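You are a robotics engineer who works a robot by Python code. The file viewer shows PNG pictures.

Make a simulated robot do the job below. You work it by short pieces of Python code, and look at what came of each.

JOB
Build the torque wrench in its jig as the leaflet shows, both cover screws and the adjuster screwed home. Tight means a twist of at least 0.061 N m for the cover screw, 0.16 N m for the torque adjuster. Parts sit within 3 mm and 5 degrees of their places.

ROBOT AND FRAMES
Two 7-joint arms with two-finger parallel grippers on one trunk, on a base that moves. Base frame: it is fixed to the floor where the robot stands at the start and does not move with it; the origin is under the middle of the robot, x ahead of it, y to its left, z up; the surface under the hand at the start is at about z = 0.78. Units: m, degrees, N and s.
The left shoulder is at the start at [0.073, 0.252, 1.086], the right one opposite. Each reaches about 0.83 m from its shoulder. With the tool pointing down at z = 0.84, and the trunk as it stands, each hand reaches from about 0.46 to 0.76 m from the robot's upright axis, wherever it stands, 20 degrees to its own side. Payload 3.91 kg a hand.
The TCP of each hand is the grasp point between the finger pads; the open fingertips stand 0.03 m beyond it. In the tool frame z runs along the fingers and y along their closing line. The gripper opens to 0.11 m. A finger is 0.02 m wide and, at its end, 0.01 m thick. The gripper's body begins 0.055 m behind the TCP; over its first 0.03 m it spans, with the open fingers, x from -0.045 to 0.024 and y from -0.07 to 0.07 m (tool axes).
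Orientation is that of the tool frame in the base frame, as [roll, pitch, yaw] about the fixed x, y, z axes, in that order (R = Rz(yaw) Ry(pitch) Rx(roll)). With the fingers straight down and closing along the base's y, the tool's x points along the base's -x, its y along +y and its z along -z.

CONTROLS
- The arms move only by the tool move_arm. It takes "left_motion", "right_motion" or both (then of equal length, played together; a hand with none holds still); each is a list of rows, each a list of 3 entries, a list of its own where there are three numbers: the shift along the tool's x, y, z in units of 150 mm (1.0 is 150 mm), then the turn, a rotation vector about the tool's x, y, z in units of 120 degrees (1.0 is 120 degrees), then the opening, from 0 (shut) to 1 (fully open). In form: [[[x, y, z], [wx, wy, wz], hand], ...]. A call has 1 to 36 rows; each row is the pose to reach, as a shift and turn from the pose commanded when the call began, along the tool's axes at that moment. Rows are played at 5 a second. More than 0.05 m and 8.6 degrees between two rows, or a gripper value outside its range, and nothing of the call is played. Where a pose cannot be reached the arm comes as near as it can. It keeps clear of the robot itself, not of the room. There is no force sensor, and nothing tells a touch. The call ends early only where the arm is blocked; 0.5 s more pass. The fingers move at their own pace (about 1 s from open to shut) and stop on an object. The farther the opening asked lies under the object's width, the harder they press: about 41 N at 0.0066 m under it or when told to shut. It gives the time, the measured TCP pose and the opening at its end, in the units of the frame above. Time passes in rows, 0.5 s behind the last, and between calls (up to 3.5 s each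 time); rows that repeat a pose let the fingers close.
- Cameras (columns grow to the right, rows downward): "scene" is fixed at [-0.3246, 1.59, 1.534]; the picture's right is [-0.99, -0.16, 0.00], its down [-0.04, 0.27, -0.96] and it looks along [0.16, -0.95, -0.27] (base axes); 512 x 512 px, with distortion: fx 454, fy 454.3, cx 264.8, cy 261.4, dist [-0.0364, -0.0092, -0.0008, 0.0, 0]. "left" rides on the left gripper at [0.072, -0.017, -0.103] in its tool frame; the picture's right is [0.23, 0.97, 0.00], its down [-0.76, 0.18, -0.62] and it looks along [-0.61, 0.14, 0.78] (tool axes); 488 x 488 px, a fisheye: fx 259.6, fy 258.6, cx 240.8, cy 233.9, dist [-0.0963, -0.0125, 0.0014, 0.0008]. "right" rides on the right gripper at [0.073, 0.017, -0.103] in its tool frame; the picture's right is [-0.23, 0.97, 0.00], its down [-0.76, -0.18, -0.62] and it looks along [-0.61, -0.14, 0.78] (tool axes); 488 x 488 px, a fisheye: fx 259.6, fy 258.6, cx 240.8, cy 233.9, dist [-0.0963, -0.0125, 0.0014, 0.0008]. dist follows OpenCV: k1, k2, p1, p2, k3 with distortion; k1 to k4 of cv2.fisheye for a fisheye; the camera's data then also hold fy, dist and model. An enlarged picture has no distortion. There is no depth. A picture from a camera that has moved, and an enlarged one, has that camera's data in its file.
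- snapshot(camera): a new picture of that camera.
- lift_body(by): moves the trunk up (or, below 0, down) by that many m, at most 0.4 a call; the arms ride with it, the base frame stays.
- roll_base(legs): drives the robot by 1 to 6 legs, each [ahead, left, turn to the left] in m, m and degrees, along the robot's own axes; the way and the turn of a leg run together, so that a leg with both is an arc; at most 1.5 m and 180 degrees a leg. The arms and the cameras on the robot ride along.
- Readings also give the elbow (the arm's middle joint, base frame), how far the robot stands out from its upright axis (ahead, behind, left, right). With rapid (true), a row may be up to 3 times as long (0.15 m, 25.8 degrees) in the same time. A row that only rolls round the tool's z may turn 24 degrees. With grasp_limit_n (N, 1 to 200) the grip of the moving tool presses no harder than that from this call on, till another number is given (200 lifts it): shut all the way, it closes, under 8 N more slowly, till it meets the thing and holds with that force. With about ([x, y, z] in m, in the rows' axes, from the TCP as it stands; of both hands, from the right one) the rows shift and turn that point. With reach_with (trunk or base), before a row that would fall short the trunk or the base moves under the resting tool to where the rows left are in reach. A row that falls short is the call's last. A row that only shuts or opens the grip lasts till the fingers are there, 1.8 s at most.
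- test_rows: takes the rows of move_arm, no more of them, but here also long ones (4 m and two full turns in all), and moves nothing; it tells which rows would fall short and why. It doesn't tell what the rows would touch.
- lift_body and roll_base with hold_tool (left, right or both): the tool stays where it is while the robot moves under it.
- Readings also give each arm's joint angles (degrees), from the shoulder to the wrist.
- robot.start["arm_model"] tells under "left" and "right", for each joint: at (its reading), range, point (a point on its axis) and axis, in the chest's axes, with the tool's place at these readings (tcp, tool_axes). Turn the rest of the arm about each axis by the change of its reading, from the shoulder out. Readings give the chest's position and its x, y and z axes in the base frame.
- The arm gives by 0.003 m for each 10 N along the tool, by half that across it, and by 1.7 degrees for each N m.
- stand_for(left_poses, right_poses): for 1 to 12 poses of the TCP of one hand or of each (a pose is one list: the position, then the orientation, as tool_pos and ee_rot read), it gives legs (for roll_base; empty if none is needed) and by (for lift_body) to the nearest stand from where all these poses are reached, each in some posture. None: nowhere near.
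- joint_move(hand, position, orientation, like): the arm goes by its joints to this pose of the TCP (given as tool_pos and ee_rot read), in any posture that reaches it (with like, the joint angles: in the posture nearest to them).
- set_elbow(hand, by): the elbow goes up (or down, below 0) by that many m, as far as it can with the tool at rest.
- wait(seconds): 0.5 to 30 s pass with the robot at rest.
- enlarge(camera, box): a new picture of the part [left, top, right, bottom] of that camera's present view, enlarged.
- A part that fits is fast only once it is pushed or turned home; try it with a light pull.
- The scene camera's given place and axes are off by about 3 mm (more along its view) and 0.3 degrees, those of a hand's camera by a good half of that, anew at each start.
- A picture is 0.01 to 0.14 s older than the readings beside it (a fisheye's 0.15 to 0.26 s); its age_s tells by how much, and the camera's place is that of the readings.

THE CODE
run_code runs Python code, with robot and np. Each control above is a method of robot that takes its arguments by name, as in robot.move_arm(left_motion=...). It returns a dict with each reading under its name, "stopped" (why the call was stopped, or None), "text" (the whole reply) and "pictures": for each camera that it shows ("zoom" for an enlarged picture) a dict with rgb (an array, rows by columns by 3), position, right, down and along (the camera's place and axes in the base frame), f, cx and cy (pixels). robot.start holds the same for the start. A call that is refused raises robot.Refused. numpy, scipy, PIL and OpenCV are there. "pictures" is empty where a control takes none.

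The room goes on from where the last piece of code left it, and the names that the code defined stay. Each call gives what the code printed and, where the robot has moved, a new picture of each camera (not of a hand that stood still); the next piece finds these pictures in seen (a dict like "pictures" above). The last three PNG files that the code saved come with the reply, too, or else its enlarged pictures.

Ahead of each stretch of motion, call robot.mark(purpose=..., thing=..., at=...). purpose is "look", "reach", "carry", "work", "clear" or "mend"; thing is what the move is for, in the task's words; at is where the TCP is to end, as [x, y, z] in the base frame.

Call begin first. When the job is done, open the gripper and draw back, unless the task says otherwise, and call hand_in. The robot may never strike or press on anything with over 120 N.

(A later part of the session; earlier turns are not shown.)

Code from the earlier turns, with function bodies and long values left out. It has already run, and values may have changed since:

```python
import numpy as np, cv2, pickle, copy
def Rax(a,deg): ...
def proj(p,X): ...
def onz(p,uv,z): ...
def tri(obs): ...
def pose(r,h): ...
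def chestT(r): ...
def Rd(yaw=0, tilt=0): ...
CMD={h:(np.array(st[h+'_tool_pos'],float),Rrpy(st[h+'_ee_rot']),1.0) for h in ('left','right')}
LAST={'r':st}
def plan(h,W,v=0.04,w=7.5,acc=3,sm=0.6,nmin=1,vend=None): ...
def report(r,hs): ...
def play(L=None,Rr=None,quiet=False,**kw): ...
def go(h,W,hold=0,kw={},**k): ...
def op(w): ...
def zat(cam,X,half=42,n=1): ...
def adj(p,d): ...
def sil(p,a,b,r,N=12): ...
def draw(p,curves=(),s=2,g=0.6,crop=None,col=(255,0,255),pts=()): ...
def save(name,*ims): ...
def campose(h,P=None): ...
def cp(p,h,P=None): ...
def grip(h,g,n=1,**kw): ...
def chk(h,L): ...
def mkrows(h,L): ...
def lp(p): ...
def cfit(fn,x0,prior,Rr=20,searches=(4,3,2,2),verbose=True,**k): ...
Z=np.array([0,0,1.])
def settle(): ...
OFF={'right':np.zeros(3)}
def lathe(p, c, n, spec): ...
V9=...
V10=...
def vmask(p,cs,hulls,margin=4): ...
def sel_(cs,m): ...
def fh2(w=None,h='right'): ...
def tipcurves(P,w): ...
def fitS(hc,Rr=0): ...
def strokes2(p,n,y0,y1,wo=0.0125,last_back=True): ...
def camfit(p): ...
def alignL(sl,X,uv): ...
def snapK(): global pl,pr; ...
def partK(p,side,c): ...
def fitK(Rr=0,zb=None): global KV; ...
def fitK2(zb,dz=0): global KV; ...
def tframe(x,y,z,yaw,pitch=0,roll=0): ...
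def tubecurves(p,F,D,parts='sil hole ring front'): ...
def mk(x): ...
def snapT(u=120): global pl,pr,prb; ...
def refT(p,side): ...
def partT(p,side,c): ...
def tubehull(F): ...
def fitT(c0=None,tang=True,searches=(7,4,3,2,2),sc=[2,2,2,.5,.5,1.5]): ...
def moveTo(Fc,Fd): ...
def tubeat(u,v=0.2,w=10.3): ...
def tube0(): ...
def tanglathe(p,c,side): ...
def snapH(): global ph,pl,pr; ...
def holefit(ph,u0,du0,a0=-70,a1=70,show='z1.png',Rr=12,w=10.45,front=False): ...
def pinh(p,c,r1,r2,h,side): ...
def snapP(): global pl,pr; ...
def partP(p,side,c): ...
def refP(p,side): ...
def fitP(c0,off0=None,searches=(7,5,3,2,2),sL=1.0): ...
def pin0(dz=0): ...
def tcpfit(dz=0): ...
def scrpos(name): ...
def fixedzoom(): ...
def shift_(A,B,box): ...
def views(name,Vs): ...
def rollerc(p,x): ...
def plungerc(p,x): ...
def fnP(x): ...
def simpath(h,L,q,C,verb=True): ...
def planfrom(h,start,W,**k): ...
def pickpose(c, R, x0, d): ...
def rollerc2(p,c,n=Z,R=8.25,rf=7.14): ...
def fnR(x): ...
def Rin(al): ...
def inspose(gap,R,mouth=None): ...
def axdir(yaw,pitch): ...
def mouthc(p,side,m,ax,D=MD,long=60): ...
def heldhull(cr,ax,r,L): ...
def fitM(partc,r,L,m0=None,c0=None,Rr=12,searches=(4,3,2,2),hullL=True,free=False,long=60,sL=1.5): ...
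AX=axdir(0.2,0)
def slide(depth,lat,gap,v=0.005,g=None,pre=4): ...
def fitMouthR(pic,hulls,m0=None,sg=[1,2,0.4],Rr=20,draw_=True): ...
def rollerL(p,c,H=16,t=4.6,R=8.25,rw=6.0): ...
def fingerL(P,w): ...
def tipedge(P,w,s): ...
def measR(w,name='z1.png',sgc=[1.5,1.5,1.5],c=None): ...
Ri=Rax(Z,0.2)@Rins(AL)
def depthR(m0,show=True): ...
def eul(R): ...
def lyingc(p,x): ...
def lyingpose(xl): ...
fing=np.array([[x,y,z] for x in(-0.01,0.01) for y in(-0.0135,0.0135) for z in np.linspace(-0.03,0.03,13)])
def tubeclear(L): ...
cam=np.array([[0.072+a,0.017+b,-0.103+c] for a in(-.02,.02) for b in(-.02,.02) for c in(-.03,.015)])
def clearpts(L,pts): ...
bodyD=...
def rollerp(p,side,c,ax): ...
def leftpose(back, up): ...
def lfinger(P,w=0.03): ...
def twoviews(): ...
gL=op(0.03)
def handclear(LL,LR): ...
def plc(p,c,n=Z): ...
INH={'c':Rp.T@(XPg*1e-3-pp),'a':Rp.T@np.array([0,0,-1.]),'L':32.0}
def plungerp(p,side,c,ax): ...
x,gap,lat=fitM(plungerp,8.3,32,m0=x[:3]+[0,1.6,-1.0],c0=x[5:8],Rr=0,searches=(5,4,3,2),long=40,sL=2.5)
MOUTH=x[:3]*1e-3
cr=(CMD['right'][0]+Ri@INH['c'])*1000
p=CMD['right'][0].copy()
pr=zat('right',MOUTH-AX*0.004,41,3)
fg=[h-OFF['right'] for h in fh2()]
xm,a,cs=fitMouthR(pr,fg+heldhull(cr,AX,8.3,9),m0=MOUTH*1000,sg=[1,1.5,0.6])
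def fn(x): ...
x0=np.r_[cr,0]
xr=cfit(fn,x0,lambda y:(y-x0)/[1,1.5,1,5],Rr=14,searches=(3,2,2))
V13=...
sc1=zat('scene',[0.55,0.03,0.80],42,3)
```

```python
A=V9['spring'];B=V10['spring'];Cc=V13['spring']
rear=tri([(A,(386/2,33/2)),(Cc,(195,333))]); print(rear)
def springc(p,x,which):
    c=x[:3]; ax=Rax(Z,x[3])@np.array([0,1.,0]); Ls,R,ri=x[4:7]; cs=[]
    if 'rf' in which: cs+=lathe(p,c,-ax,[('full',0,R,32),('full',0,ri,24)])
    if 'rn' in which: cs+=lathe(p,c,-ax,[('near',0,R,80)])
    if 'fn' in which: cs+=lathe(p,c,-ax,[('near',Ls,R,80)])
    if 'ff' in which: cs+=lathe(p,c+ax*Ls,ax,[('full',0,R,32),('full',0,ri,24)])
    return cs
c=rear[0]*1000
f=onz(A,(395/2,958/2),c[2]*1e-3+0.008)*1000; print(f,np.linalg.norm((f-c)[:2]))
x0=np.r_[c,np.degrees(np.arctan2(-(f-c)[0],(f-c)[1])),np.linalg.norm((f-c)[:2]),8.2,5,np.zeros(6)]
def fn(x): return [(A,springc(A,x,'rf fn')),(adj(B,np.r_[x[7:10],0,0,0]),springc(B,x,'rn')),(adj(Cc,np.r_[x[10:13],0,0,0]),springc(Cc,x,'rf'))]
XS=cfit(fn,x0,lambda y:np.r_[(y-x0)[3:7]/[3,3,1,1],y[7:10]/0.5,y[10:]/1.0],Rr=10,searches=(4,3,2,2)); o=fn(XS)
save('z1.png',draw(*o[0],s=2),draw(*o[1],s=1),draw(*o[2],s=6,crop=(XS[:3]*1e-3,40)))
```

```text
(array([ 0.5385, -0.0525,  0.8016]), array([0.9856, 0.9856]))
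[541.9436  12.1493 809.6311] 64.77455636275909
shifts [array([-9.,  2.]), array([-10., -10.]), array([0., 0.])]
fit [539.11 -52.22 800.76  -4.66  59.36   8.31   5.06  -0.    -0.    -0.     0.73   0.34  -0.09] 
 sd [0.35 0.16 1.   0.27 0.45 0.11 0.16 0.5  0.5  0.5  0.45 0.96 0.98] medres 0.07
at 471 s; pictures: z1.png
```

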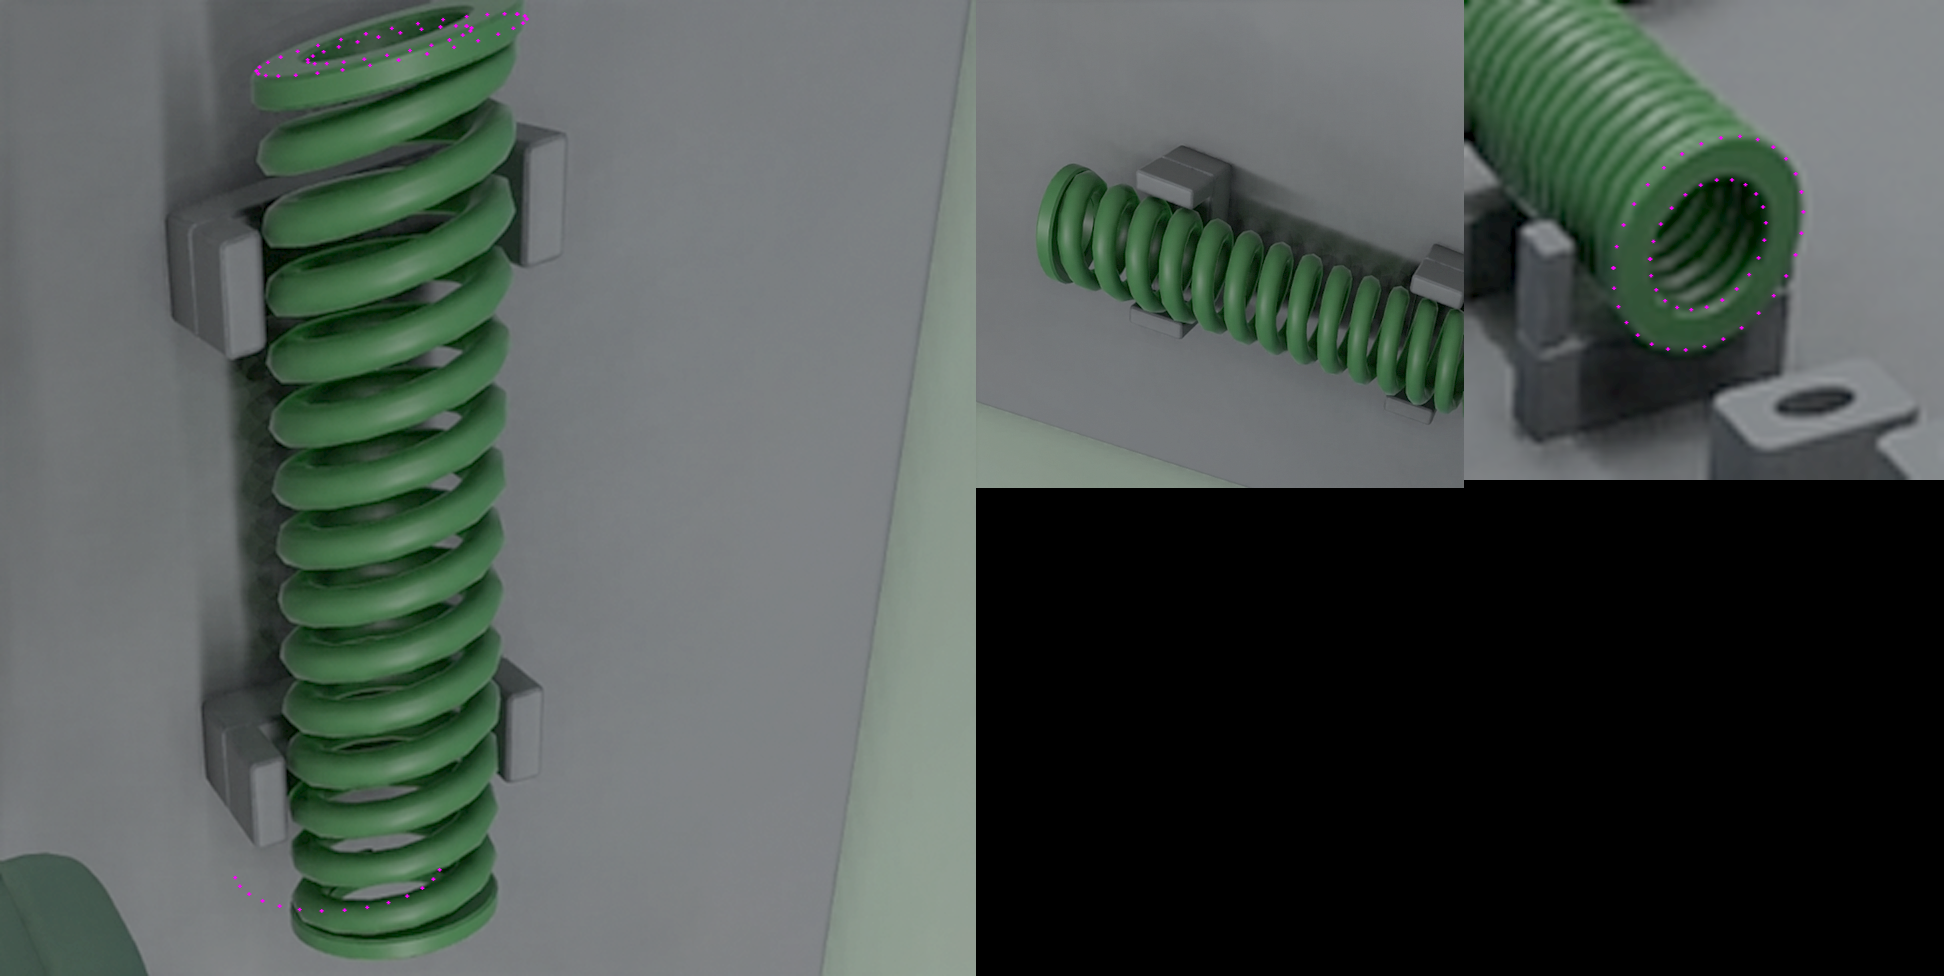

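```python
x0=np.r_[538.6,-52.6,800.8,0.2,65,8.3,5,np.zeros(6)]
print(proj(B,x0[:3]*1e-3),proj(B,x0[:3]*1e-3+[0,0.065,0]))
def fn(x): return [(A,springc(A,x,'rf')),(A,springc(A,x,'fn')),(adj(B,np.r_[x[7:10],0,0,0]),springc(B,x,'fn')),(adj(Cc,np.r_[x[10:13],0,0,0]),springc(Cc,x,'rf'))]
XS=cfit(fn,x0,lambda y:np.r_[(y-x0)[3:7]/[3,3,1,1],y[7:10]/0.5,y[10:]/1.0],Rr=14,searches=(4,3,2,2)); o=fn(XS)
save('z1.png',draw(A,o[0][1]+o[1][1],s=2),draw(*o[2],s=1),draw(*o[3],s=6,crop=(XS[:3]*1e-3,40)))
```

```text
[522.3176 382.3324] [ 86.1323 223.2234]
shifts [array([-5., -1.]), array([-5., -6.]), array([ 3., -3.]), array([ 0., -1.])]
fit [539.23 -52.82 800.3    0.08  63.92   8.17   5.38   1.04  -0.14   0.34   0.94   0.63   0.15] 
 sd [0.33 0.14 0.96 0.18 0.43 0.08 0.08 0.35 0.29 0.49 0.44 0.98 0.94] medres 0.10
at 471 s; pictures: z1.png
```

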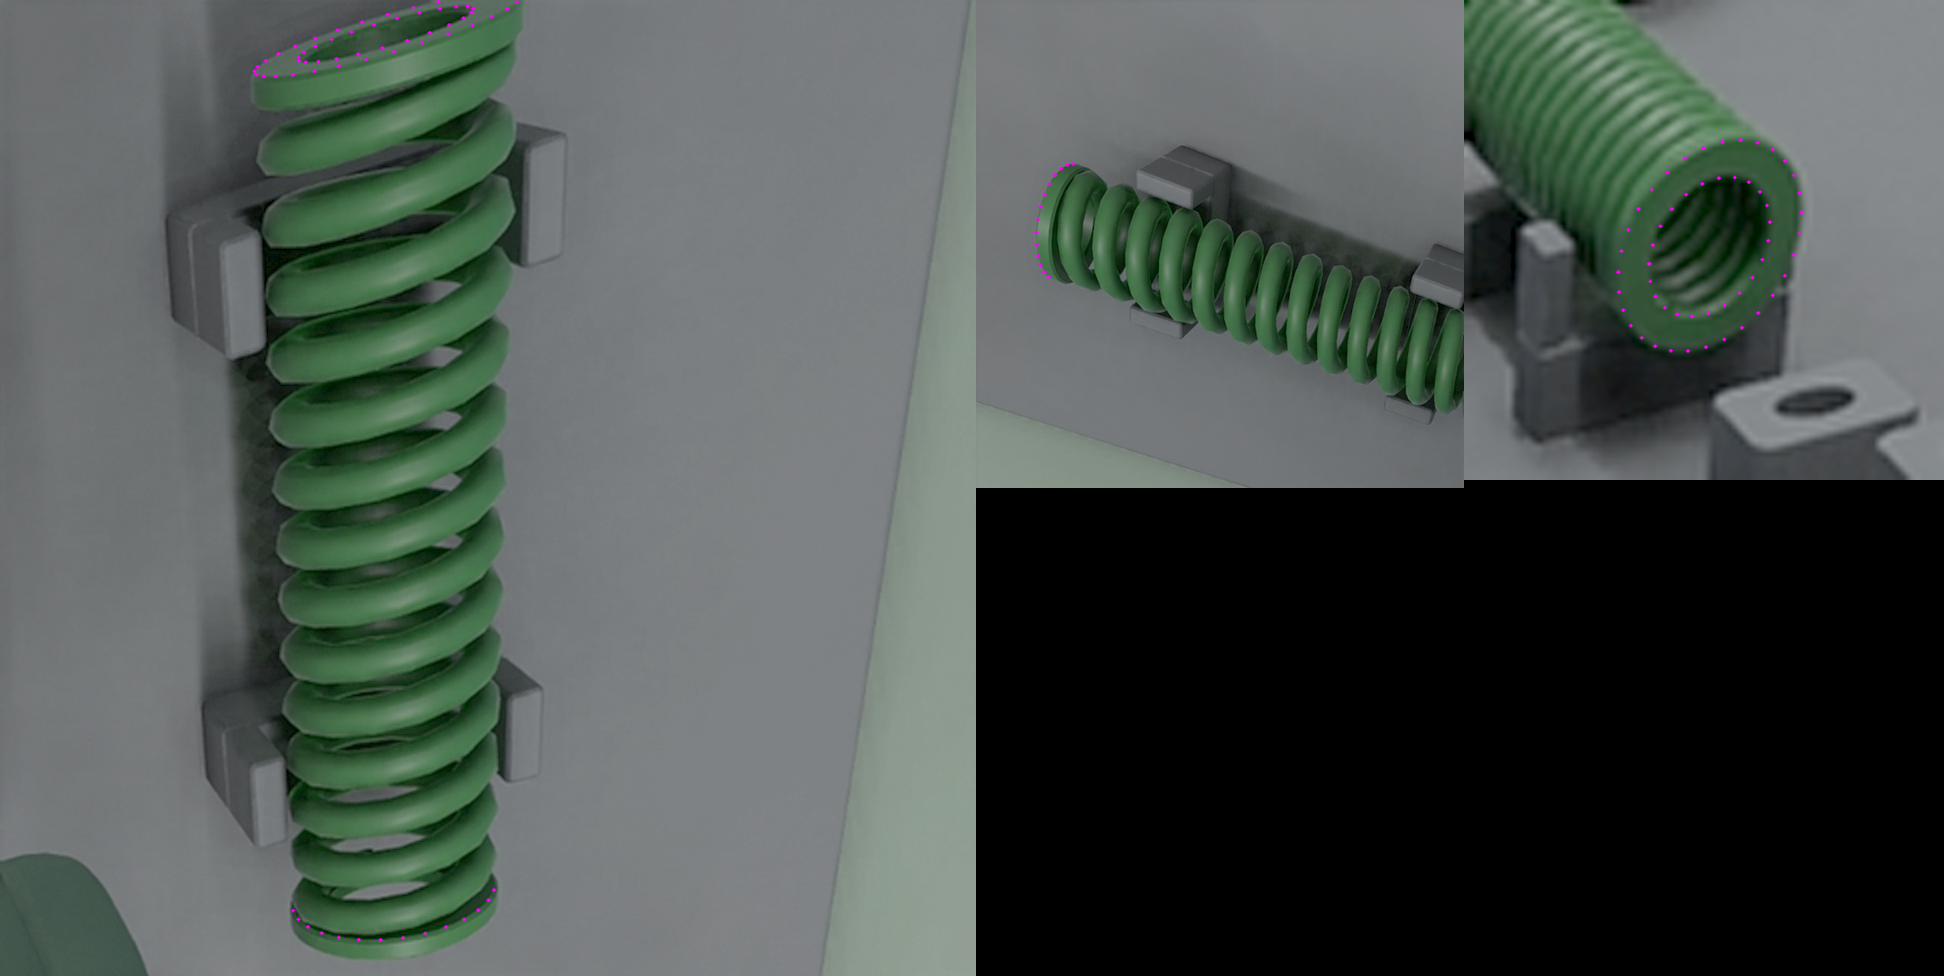

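```python
XS[4]=65.7
for nm,pic,uvs in (('A',A,[(240,232),(245,358),(265,762),(270,845)]),('B',B,[(1300-976,343),(1410-976,380)])):
    print(nm,[(onz(pic,(u/2,v/2),0.8005)*1000).round(1).tolist() for u,v in uvs])
RLo=Rd(-90,50); pLo2=np.array([0.37,0.19,0.94]); dB=np.array([-0.0009,0.2022,0])
RS=Rd(90,0); SF=XS[:3]*1e-3+[0,0.0657,0]      # the spring's +y end
pS=SF+[0,0.0030,-0.005+0.03]
p=CMD['right'][0]
LL=plan('left',[(pLo2-dB,RLo,gL)],w=6)
pre=pS-dB+[0,-0.005,0.085]
LR=plan('right',[(p+[0.012,-0.012,0.035],Ri,op(0.026),0.02),(np.array([0.48,-0.33,0.91]),Rd(0,10),op(0.026)),(pre,RS,op(0.027))],w=8,sm=0.7)
n=len(LR); print(len(LL),n,robot.test_rows(left_motion=mkrows('left',LL+[LL[-1]]*(n-len(LL))),right_motion=mkrows('right',LR))['text'])
print(handclear(LL,LR)); print(clearpts(LR,np.r_[cam,bodyD,fing]))
simpath('right',LR,np.array(LAST['r']['right_joint angles']),chestT(LAST['r']));simpath('left',LL,np.array(LAST['r']['left_joint angles']),chestT(LAST['r']))
```

```text
A [[549.2, -43.8, 800.5], [549.3, -35.5, 800.5], [549.3, -4.0, 800.5], [549.2, 3.6, 800.5]]
B [[549.9, 2.7, 800.5], [550.2, -4.7, 800.5]]
12 32 every row is in reach
[160. 177. 204. 228. 248. 263. 275. 285. 295. 300. 299. 291. 279. 268. 257. 247. 238. 231. 223. 216. 209. 200. 188. 176. 165. 156. 148. 141. 136. 133. 131.
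 131.]
[ 23.  28.  35.  38.  39.  39.  39.  38.  39.  40.  42.  45.  49.  54.  59.  66.  71.  76.  81.  84.  87.  90.  94.  98. 102. 106. 111. 116. 121. 126. 129.
 130.]
  q [126.   7. -95.  77.  96. -87. -20.] minmargin 27 maxerr 0.0000 elbow [ 0.405 -0.469  1.115] wrist [ 0.54  -0.191  1.1  ] sum|dq| [ 85.  55.  82.  45.  66.  46. 139.]
  q [ 96.  77. -68. 133. 118. -53. -46.] minmargin 8 maxerr 0.0000 elbow [0.169 0.367 1.056] wrist [0.371 0.133 1.062] sum|dq| [31. 67. 22. 26. 30. 38. 58.]
at 471 s; pictures: scene
```

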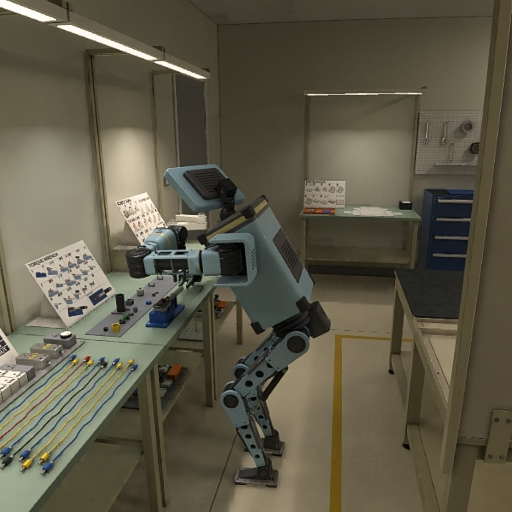

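```python
robot.mark(purpose='reach',thing='green spring',at=pS.tolist())
r=play(LL,LR); assert not r['stopped']
b0=np.array(r['robot x, y, heading'])
r=robot.roll_base(legs=[[0,0.2,0]]); LAST['r']=r; b1=np.array(r['robot x, y, heading']); print(b0,b1,r['stopped'])
def rebase(b0,b1,hands=('left','right')):
    Rz=Rax(Z,b1[2]-b0[2])
    for h in hands:
        p,R,g=CMD[h]; CMD[h]=(Rz@(p-np.r_[b0[:2],0])+np.r_[b1[:2],0],Rz@R,g)
rebase(b0,b1); report(r,['left','right'])
H1=cp(zat('right',XS[:3]*1e-3+[0,0.04,0],55,3),'right')
save('z1.png',draw(H1,springc(H1,XS,'rf fn'),s=2))
```

```text
left t=477.3 [ 0.3692 -0.0119  0.9403] [-179.6, 49.8, 90.7] err mm [-1.7  0.3  0.3] deg [0.2  0.26 0.39] w 0.0301 q [ 84  76 -56 133 116 -55 -44]
right t=477.3 [ 0.5407 -0.1915  0.91  ] [-179.9, 0.0, -89.9] err mm [ 0.6 -0.2 -0.3] deg [ 0.  -0.1  0.1] w 0.0264 q [117   7 -82  78  85 -96 -20]
[ 0.0009 -0.2022 -0.    ] [ 0.0007 -0.0015 -0.1   ] None
left t=479.8 [0.3691 0.1847 0.9399] [-179.6, 49.8, 90.6] err mm [-1.9 -3.2 -0.1] deg [0.2  0.26 0.39] w 0.0301 q [ 84  76 -56 133 116 -55 -44]
right t=479.8 [0.5396 0.0042 0.9095] [-180.0, -0.1, -90.2] err mm [-0.3 -4.2 -0.8] deg [-0.1  0.  -0.1] w 0.0264 q [117   7 -82  78  85 -96 -20]
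at 480 s; pictures: scene, right, left, z1.png
```

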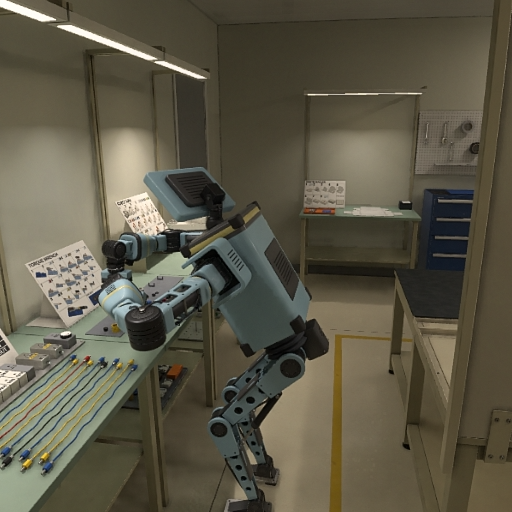

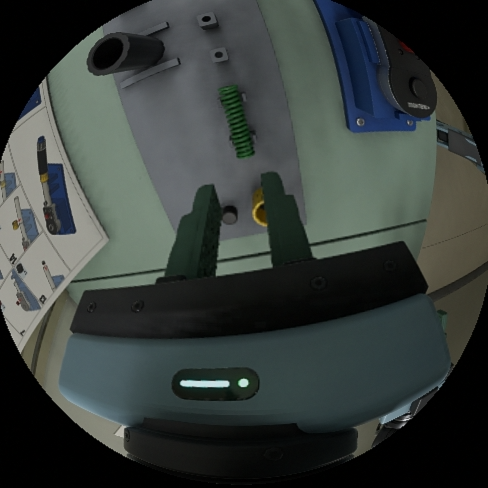

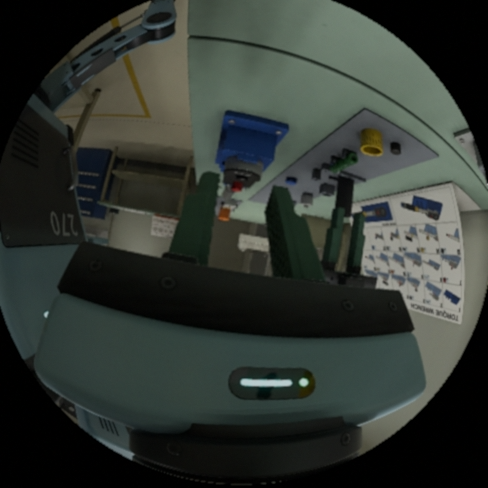

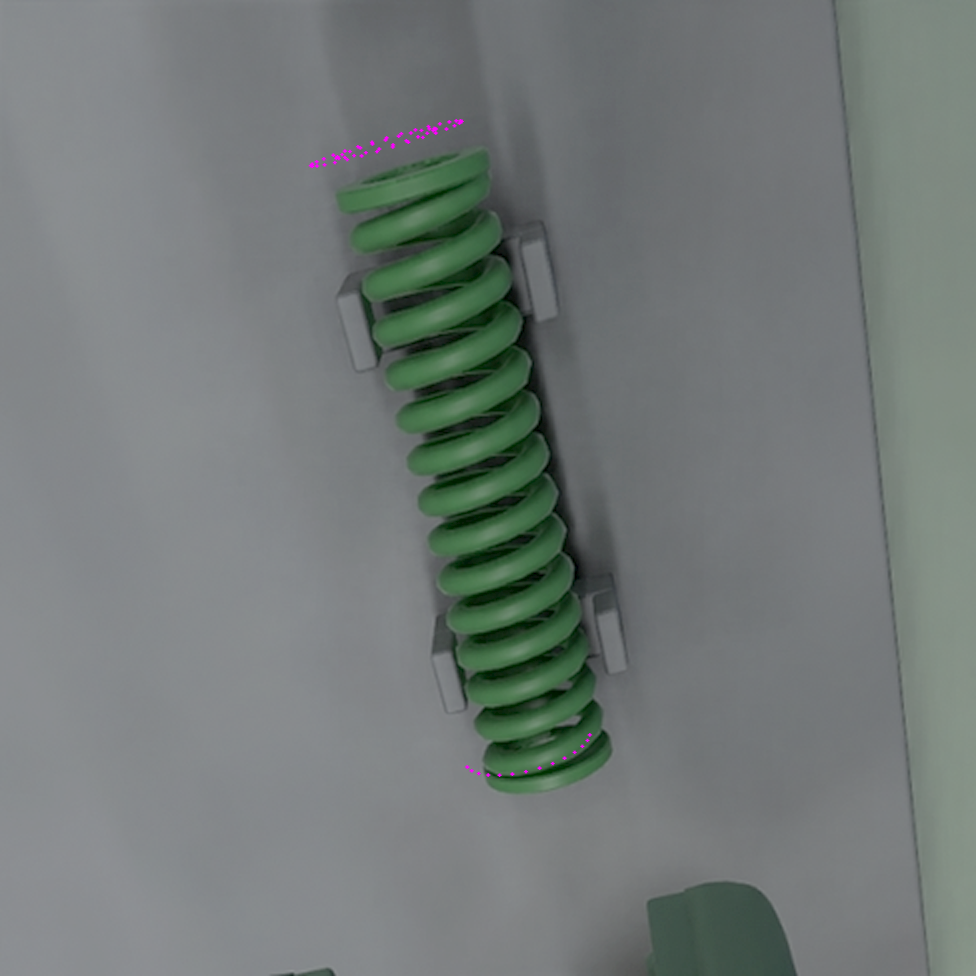

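```python
settle(); r=LAST['r']; print(r['robot x, y, heading'],r['chest position']); report(r,['left','right'])
for h in ('left','right'):
    p,R=pose(r,h); CMD[h]=(CMD[h][0]+[-0.0008,-0.0036,0],CMD[h][1],CMD[h][2])
H1=cp(zat('right',XS[:3]*1e-3+[0,0.035,0],55,3),'right')
V14={k:cp(zat('right',X,hh,3),'right') for k,X,hh in (('spacer',[0.572,0.081,0.792],41),('grip',[0.601,-0.114,0.835],55),('leaf',[0.80,-0.1,0.88],60))}
LPOSE=campose('left'); V14['lspacer']=lp(zat('left',[0.552,0.078,0.795],41,4)); V14['lspring']=lp(zat('left',[0.56,-0.04,0.81],41,4)); V14['lmouth']=lp(zat('left',MOUTH,41,4))
def fn(x): return [(H1,springc(H1,x,'rn fn')+sum([sil(H1,(x[:3]+Rax(Z,x[3])@[0,s0,0])*1e-3,(x[:3]+Rax(Z,x[3])@[0,s0+1.5,0])*1e-3,x[5]*1e-3,4) for s0 in (0.3,x[4]-1.8)],[]))]
x0=XS[:7].copy(); XS2=cfit(fn,x0,lambda y:(y-x0)/[3,3,0.5,1,1,0.2,0.1],Rr=20,searches=(3,2,2))
save('z1.png',draw(H1,fn(XS2)[0][1],s=2),draw(V14['grip'],s=2))
save('z2.png',draw(V14['spacer'],s=2),draw(V14['lspacer'],s=2))
save('z3.png',draw(V14['lspring'],s=2),draw(V14['lmouth'],mouthc(V14['lmouth'],'left',MOUTH*1000,AX),s=2))
```

```text
[0.0007, -0.0011, -0.1] [0.0557, -0.0061, 1.0986]
left t=480.3 [0.3685 0.1852 0.9417] [-179.6, 49.8, 90.6] err mm [-2.5 -2.7  1.7] deg [0.2  0.26 0.39] w 0.0301 q [ 84  76 -56 133 116 -55 -44]
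right t=480.3 [0.5395 0.0054 0.9102] [-179.8, 0.1, -90.0] err mm [-0.4 -3.  -0.1] deg [ 0.1 -0.2  0.1] w 0.0264 q [117   7 -82  78  85 -96 -20]
shifts [array([10., -4.])]
fit [536.6  -53.26 800.33   0.31  65.97   8.23   5.38] 
 sd [0.1  0.11 0.49 0.12 0.22 0.07 0.1 ] medres 0.05
at 480 s; pictures: scene, z1.png, z2.png, z3.png
```

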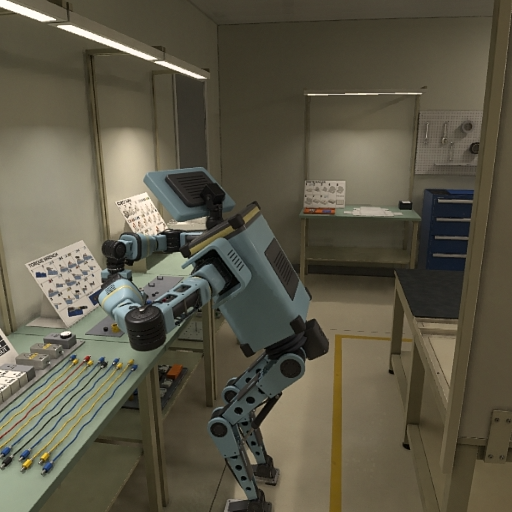

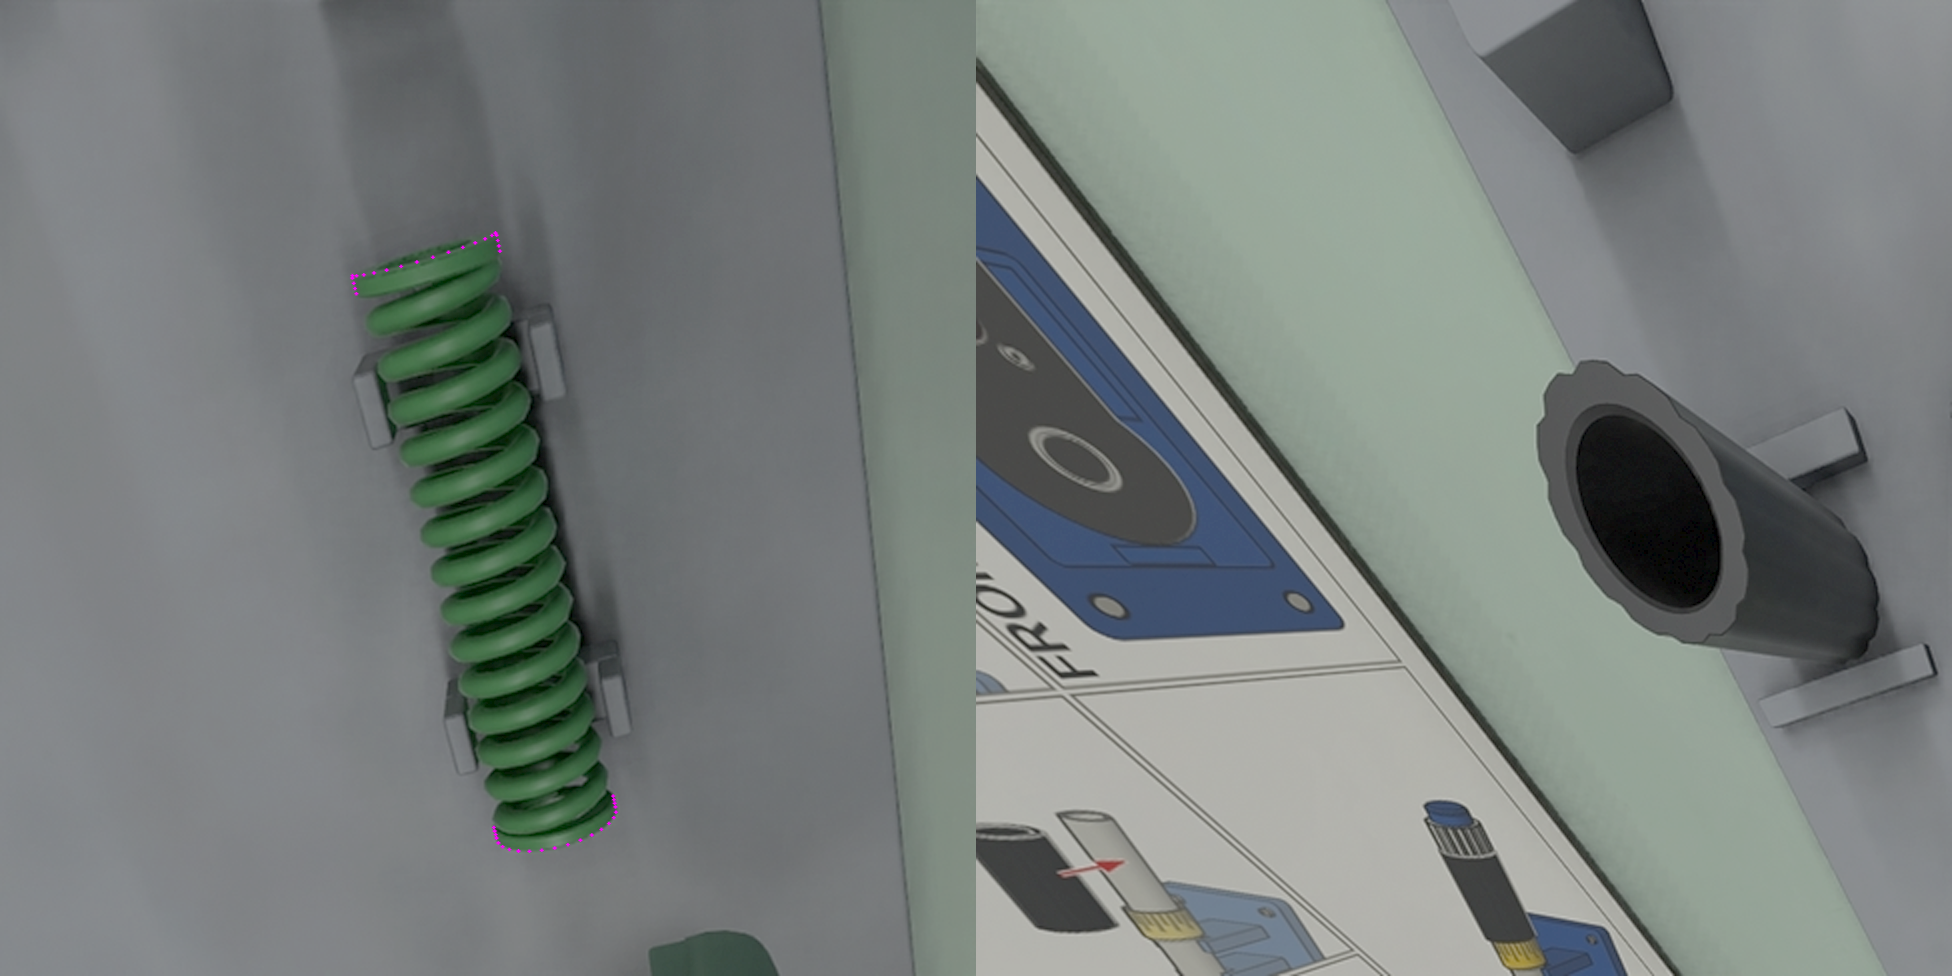

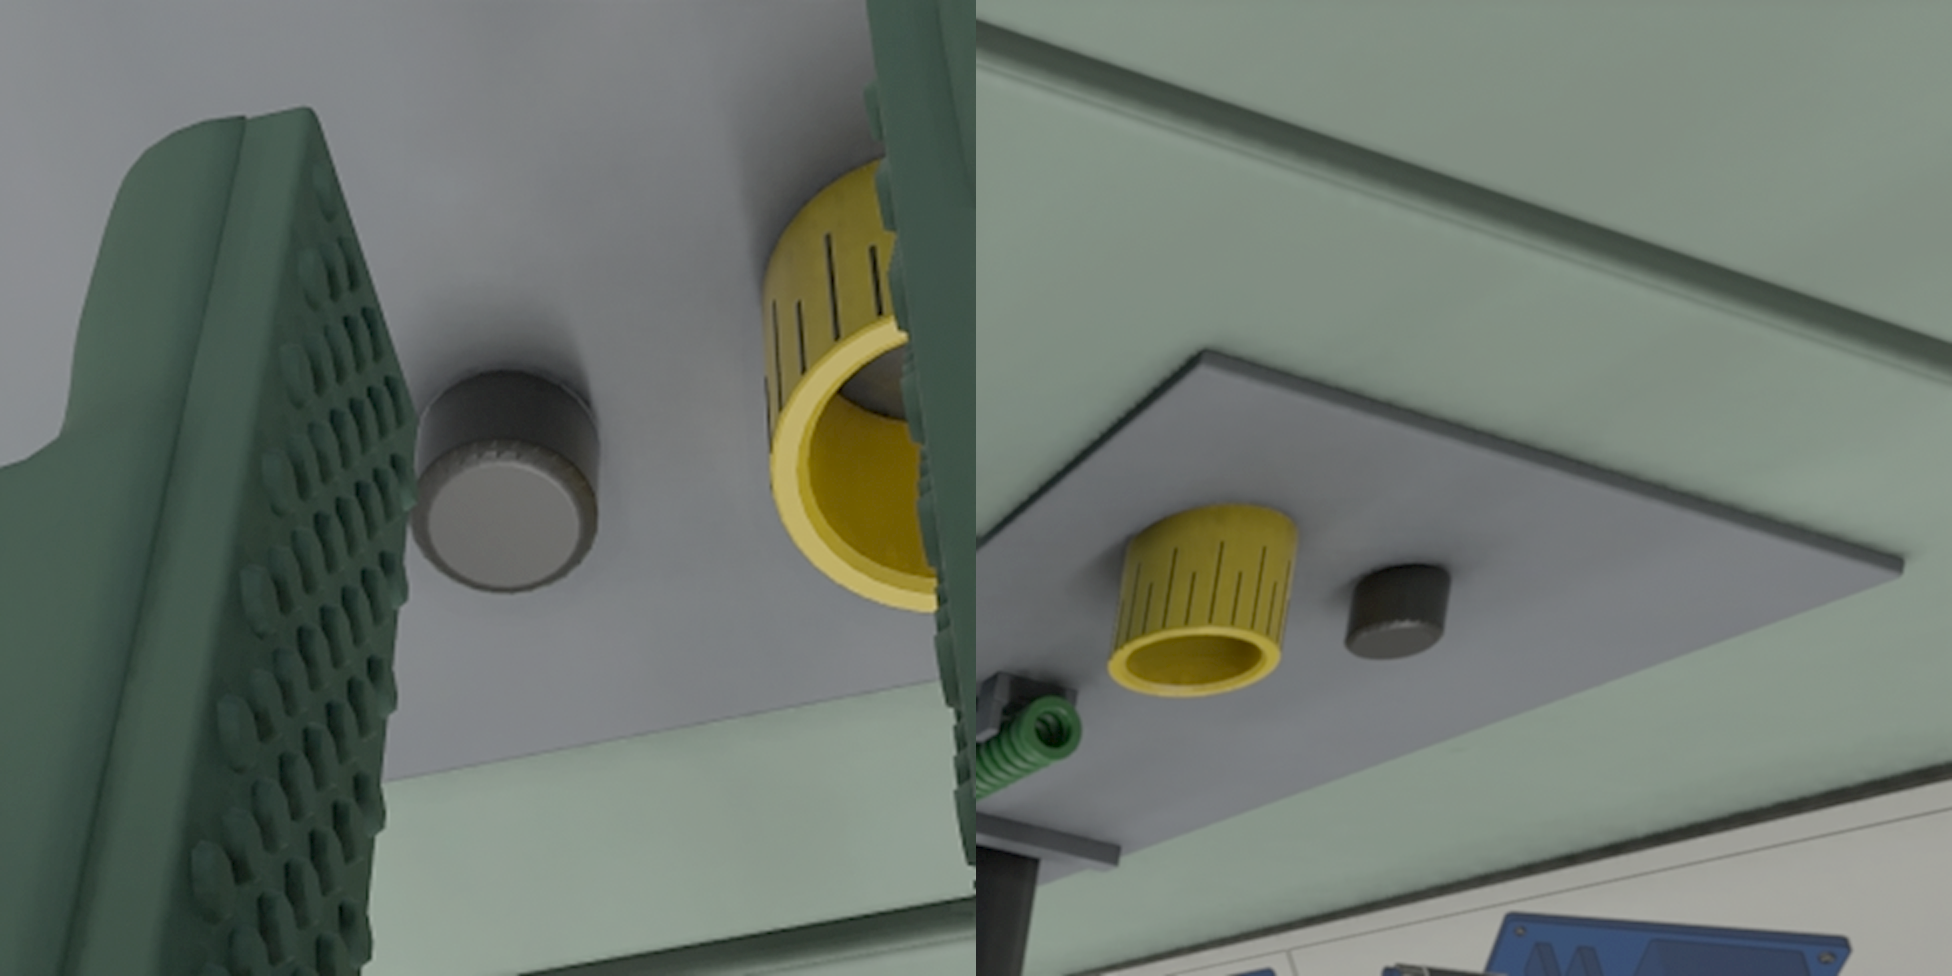

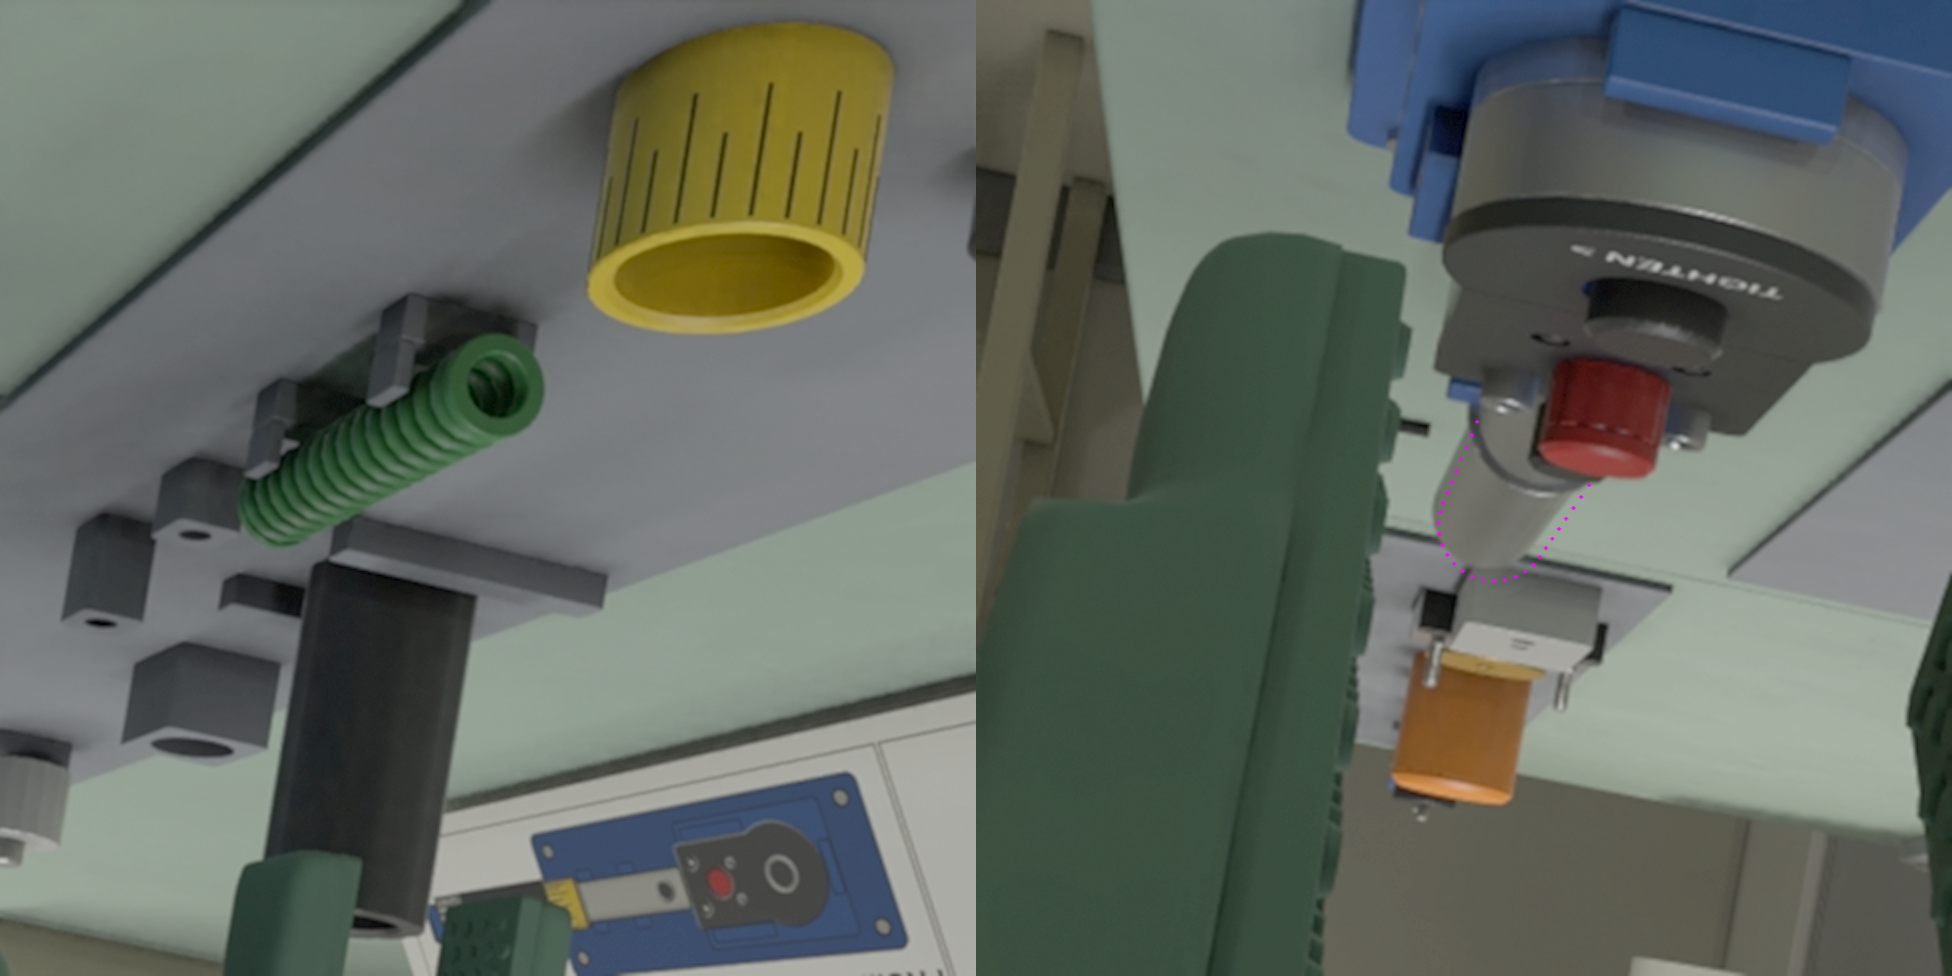

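```python
def springpose(X):
    ax=Rax(Z,X[3])@np.array([0,1.,0]); R=Rd(90+X[3],0)
    return X[:3]*1e-3+ax*(X[4]+3.0)*1e-3+[0,0,-0.005+0.03],R
pS,RS=springpose(XS2)
go('right',[(pS+[0,0,0.016],RS,op(0.027),0.025)]); settle()
H2=cp(zat('right',XS2[:3]*1e-3+[0,0.04,0],78,3),'right')
def spc(p,x): return springc(p,x,'rn fn')+sum([sil(p,(x[:3]+Rax(Z,x[3])@[0,s0,0])*1e-3,(x[:3]+Rax(Z,x[3])@[0,s0+1.5,0])*1e-3,x[5]*1e-3,4) for s0 in (0.3,x[4]-1.8)],[])
def fn(x): return [(H2,spc(H2,x)),(adj(H1,np.r_[x[7:10],0,0,0]),spc(H1,x))]
x0=np.r_[XS2,0,0,0]; XS3=cfit(fn,x0,lambda y:(y-x0)/[3,3,2,1,1,0.2,0.1,.6,.6,.6],Rr=14,searches=(3,2,2))
save('z1.png',draw(H2,fn(XS3)[0][1]+tipcurves(CMD['right'],0.027),s=2))
```

```text
right t=481.8 [0.5381 0.0153 0.8402] [-179.9, 0.0, -89.6] err mm [ 1.9 -0.4 -1.1] deg [ 0.   -0.1   0.09] w 0.0264 q [110   6 -86  76  79 -91 -21]
shifts [array([2., 2.]), array([0., 0.])]
fit [536.19 -52.68 799.94   0.23  66.07   8.24   5.38   0.49   0.32   0.29] 
 sd [0.17 0.12 1.16 0.09 0.51 0.08 0.1  0.11 0.26 0.48] medres 0.05
at 482 s; pictures: scene, right, z1.png
```

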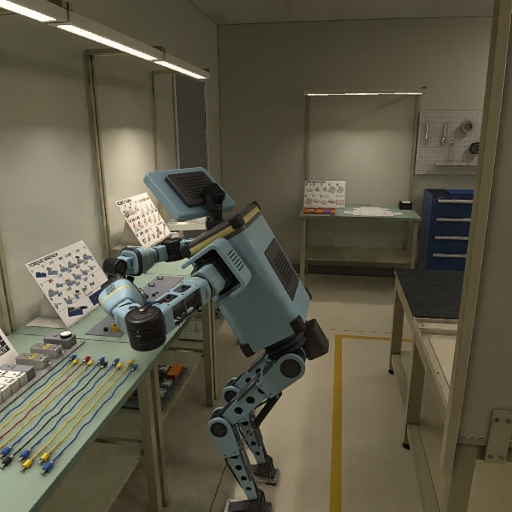

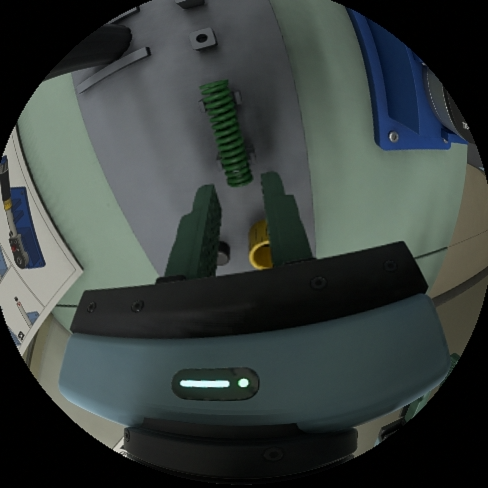

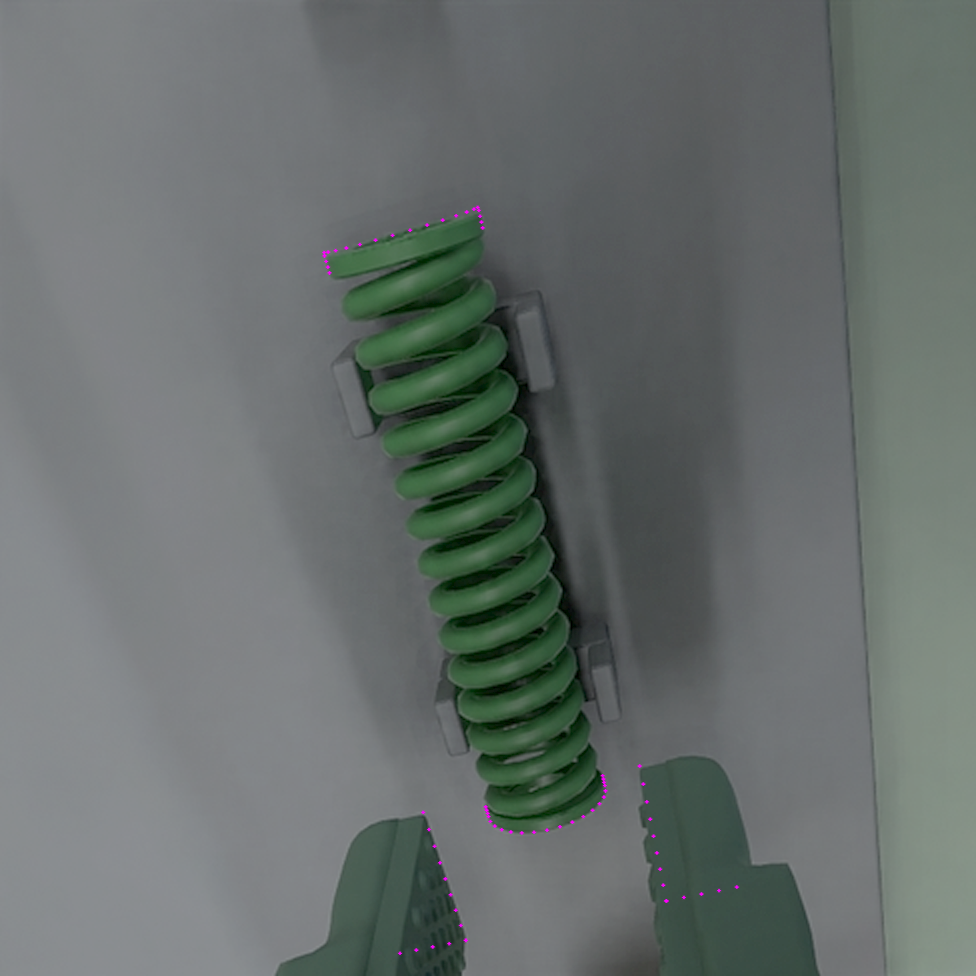

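```python
pS,RS=springpose(XS3)
go('right',[(pS,RS,op(0.024),0.005)]); grip('right',0,grasp_limit_n=28); settle()
Hg=cp(zat('right',XS3[:3]*1e-3+[0,0.035,0],84,3),'right')
fg=[h-OFF['right'] for h in fh2()]; M=vmask(Hg,spc(Hg,XS3),fg,3)
fn=lambda x:[(Hg,sel_(spc(Hg,x),M))]; x0=XS3[:7].copy()
XSg=cfit(fn,x0,lambda y:(y-x0)/[1.5,1.5,.5,1,.2,0.05,0.1],Rr=8,searches=(3,2,2))
ax=Rax(Z,XSg[3])@np.array([0,1.,0])
INH={'c':RS.T@((XSg[:3]+ax*XSg[4])*1e-3-pS),'a':RS.T@(-ax),'L':XSg[4]}; print(INH)
save('z1.png',draw(Hg,fn(XSg)[0][1],s=2))
MOUTH=np.array([0.3900,-0.3098,0.8392])
RM=Rd(-90+0.2,0); pi=inspose(18,RM); print(pi)
W=[(pS+[0,0,0.025],RS,0,0.012),(pS+[-0.005,-0.03,0.085],Rd(75,0),0),(np.array([0.46,-0.33,0.915]),Rd(-60,0),0),(pi+[0,-0.006,0.025],RM,0),(pi,RM,0,0.01)]
L=plan('right',W,w=8.2,sm=0.6); print(len(L),chk('right',L),handclear([CMD['left']],L).min())
spr=np.array([INH['c']+INH['a']*s+[0,0,0.008] for s in np.linspace(0,0.066,8)])
print(clearpts(L,spr)); print([(p+R@spr[-1]).round(3).tolist() for p,R,g in L[::3]])
simpath('right',L,np.array(LAST['r']['right_joint angles']),chestT(LAST['r']))
```

```text
right t=483.9 [0.5386 0.0162 0.8245] [-180.0, 0.0, -89.6] err mm [ 2.7 -0.2 -0.4] deg [ 0.   -0.    0.17] w 0.0241 q [109   5 -86  75  78 -90 -21]
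right t=484.9 [0.5386 0.0162 0.8244] [-180.0, 0.0, -89.6] err mm [ 2.7 -0.2 -0.5] deg [ 0.   -0.    0.17] w 0.0155 q [109   5 -86  75  78 -90 -21]
shifts [array([-2., -2.])]
fit [536.35 -53.25 800.01   0.11  66.07   8.25   5.38] 
 sd [0.11 0.12 0.36 0.53 0.17 0.05 0.1 ] medres 0.03
{'c': array([ 0.0036, -0.0003,  0.0249]), 'a': array([1.    , 0.0022, 0.    ]), 'L': np.float64(66.07086816929205)}
[ 0.3905 -0.3974  0.8641]
30 every row is in reach 115.0
[142. 140. 137. 129. 119. 110.  98.  87.  76.  67.  58.  52.  46.  42.  39.  38.  37.  37.  37.  39.  40.  41.  34.  23.  14.  20.  21.  20.  18.  18.]
[[0.536, -0.053, 0.794], [0.53, -0.061, 0.831], [0.493, -0.104, 0.877], [0.458, -0.142, 0.878], [0.432, -0.173, 0.879], [0.418, -0.201, 0.88], [0.416, -0.23, 0.881], [0.422, -0.267, 0.881], [0.398, -0.316, 0.862], [0.39, -0.329, 0.838]]
  q [111.  82. -87. 125.  86. -86. 133.] minmargin 19 maxerr 0.0000 elbow [ 0.146 -0.584  1.078] wrist [ 0.39  -0.397  1.054] sum|dq| [ 33.  78.  17.  50.  24.  13. 153.]
at 485 s; pictures: scene, right, z1.png
```

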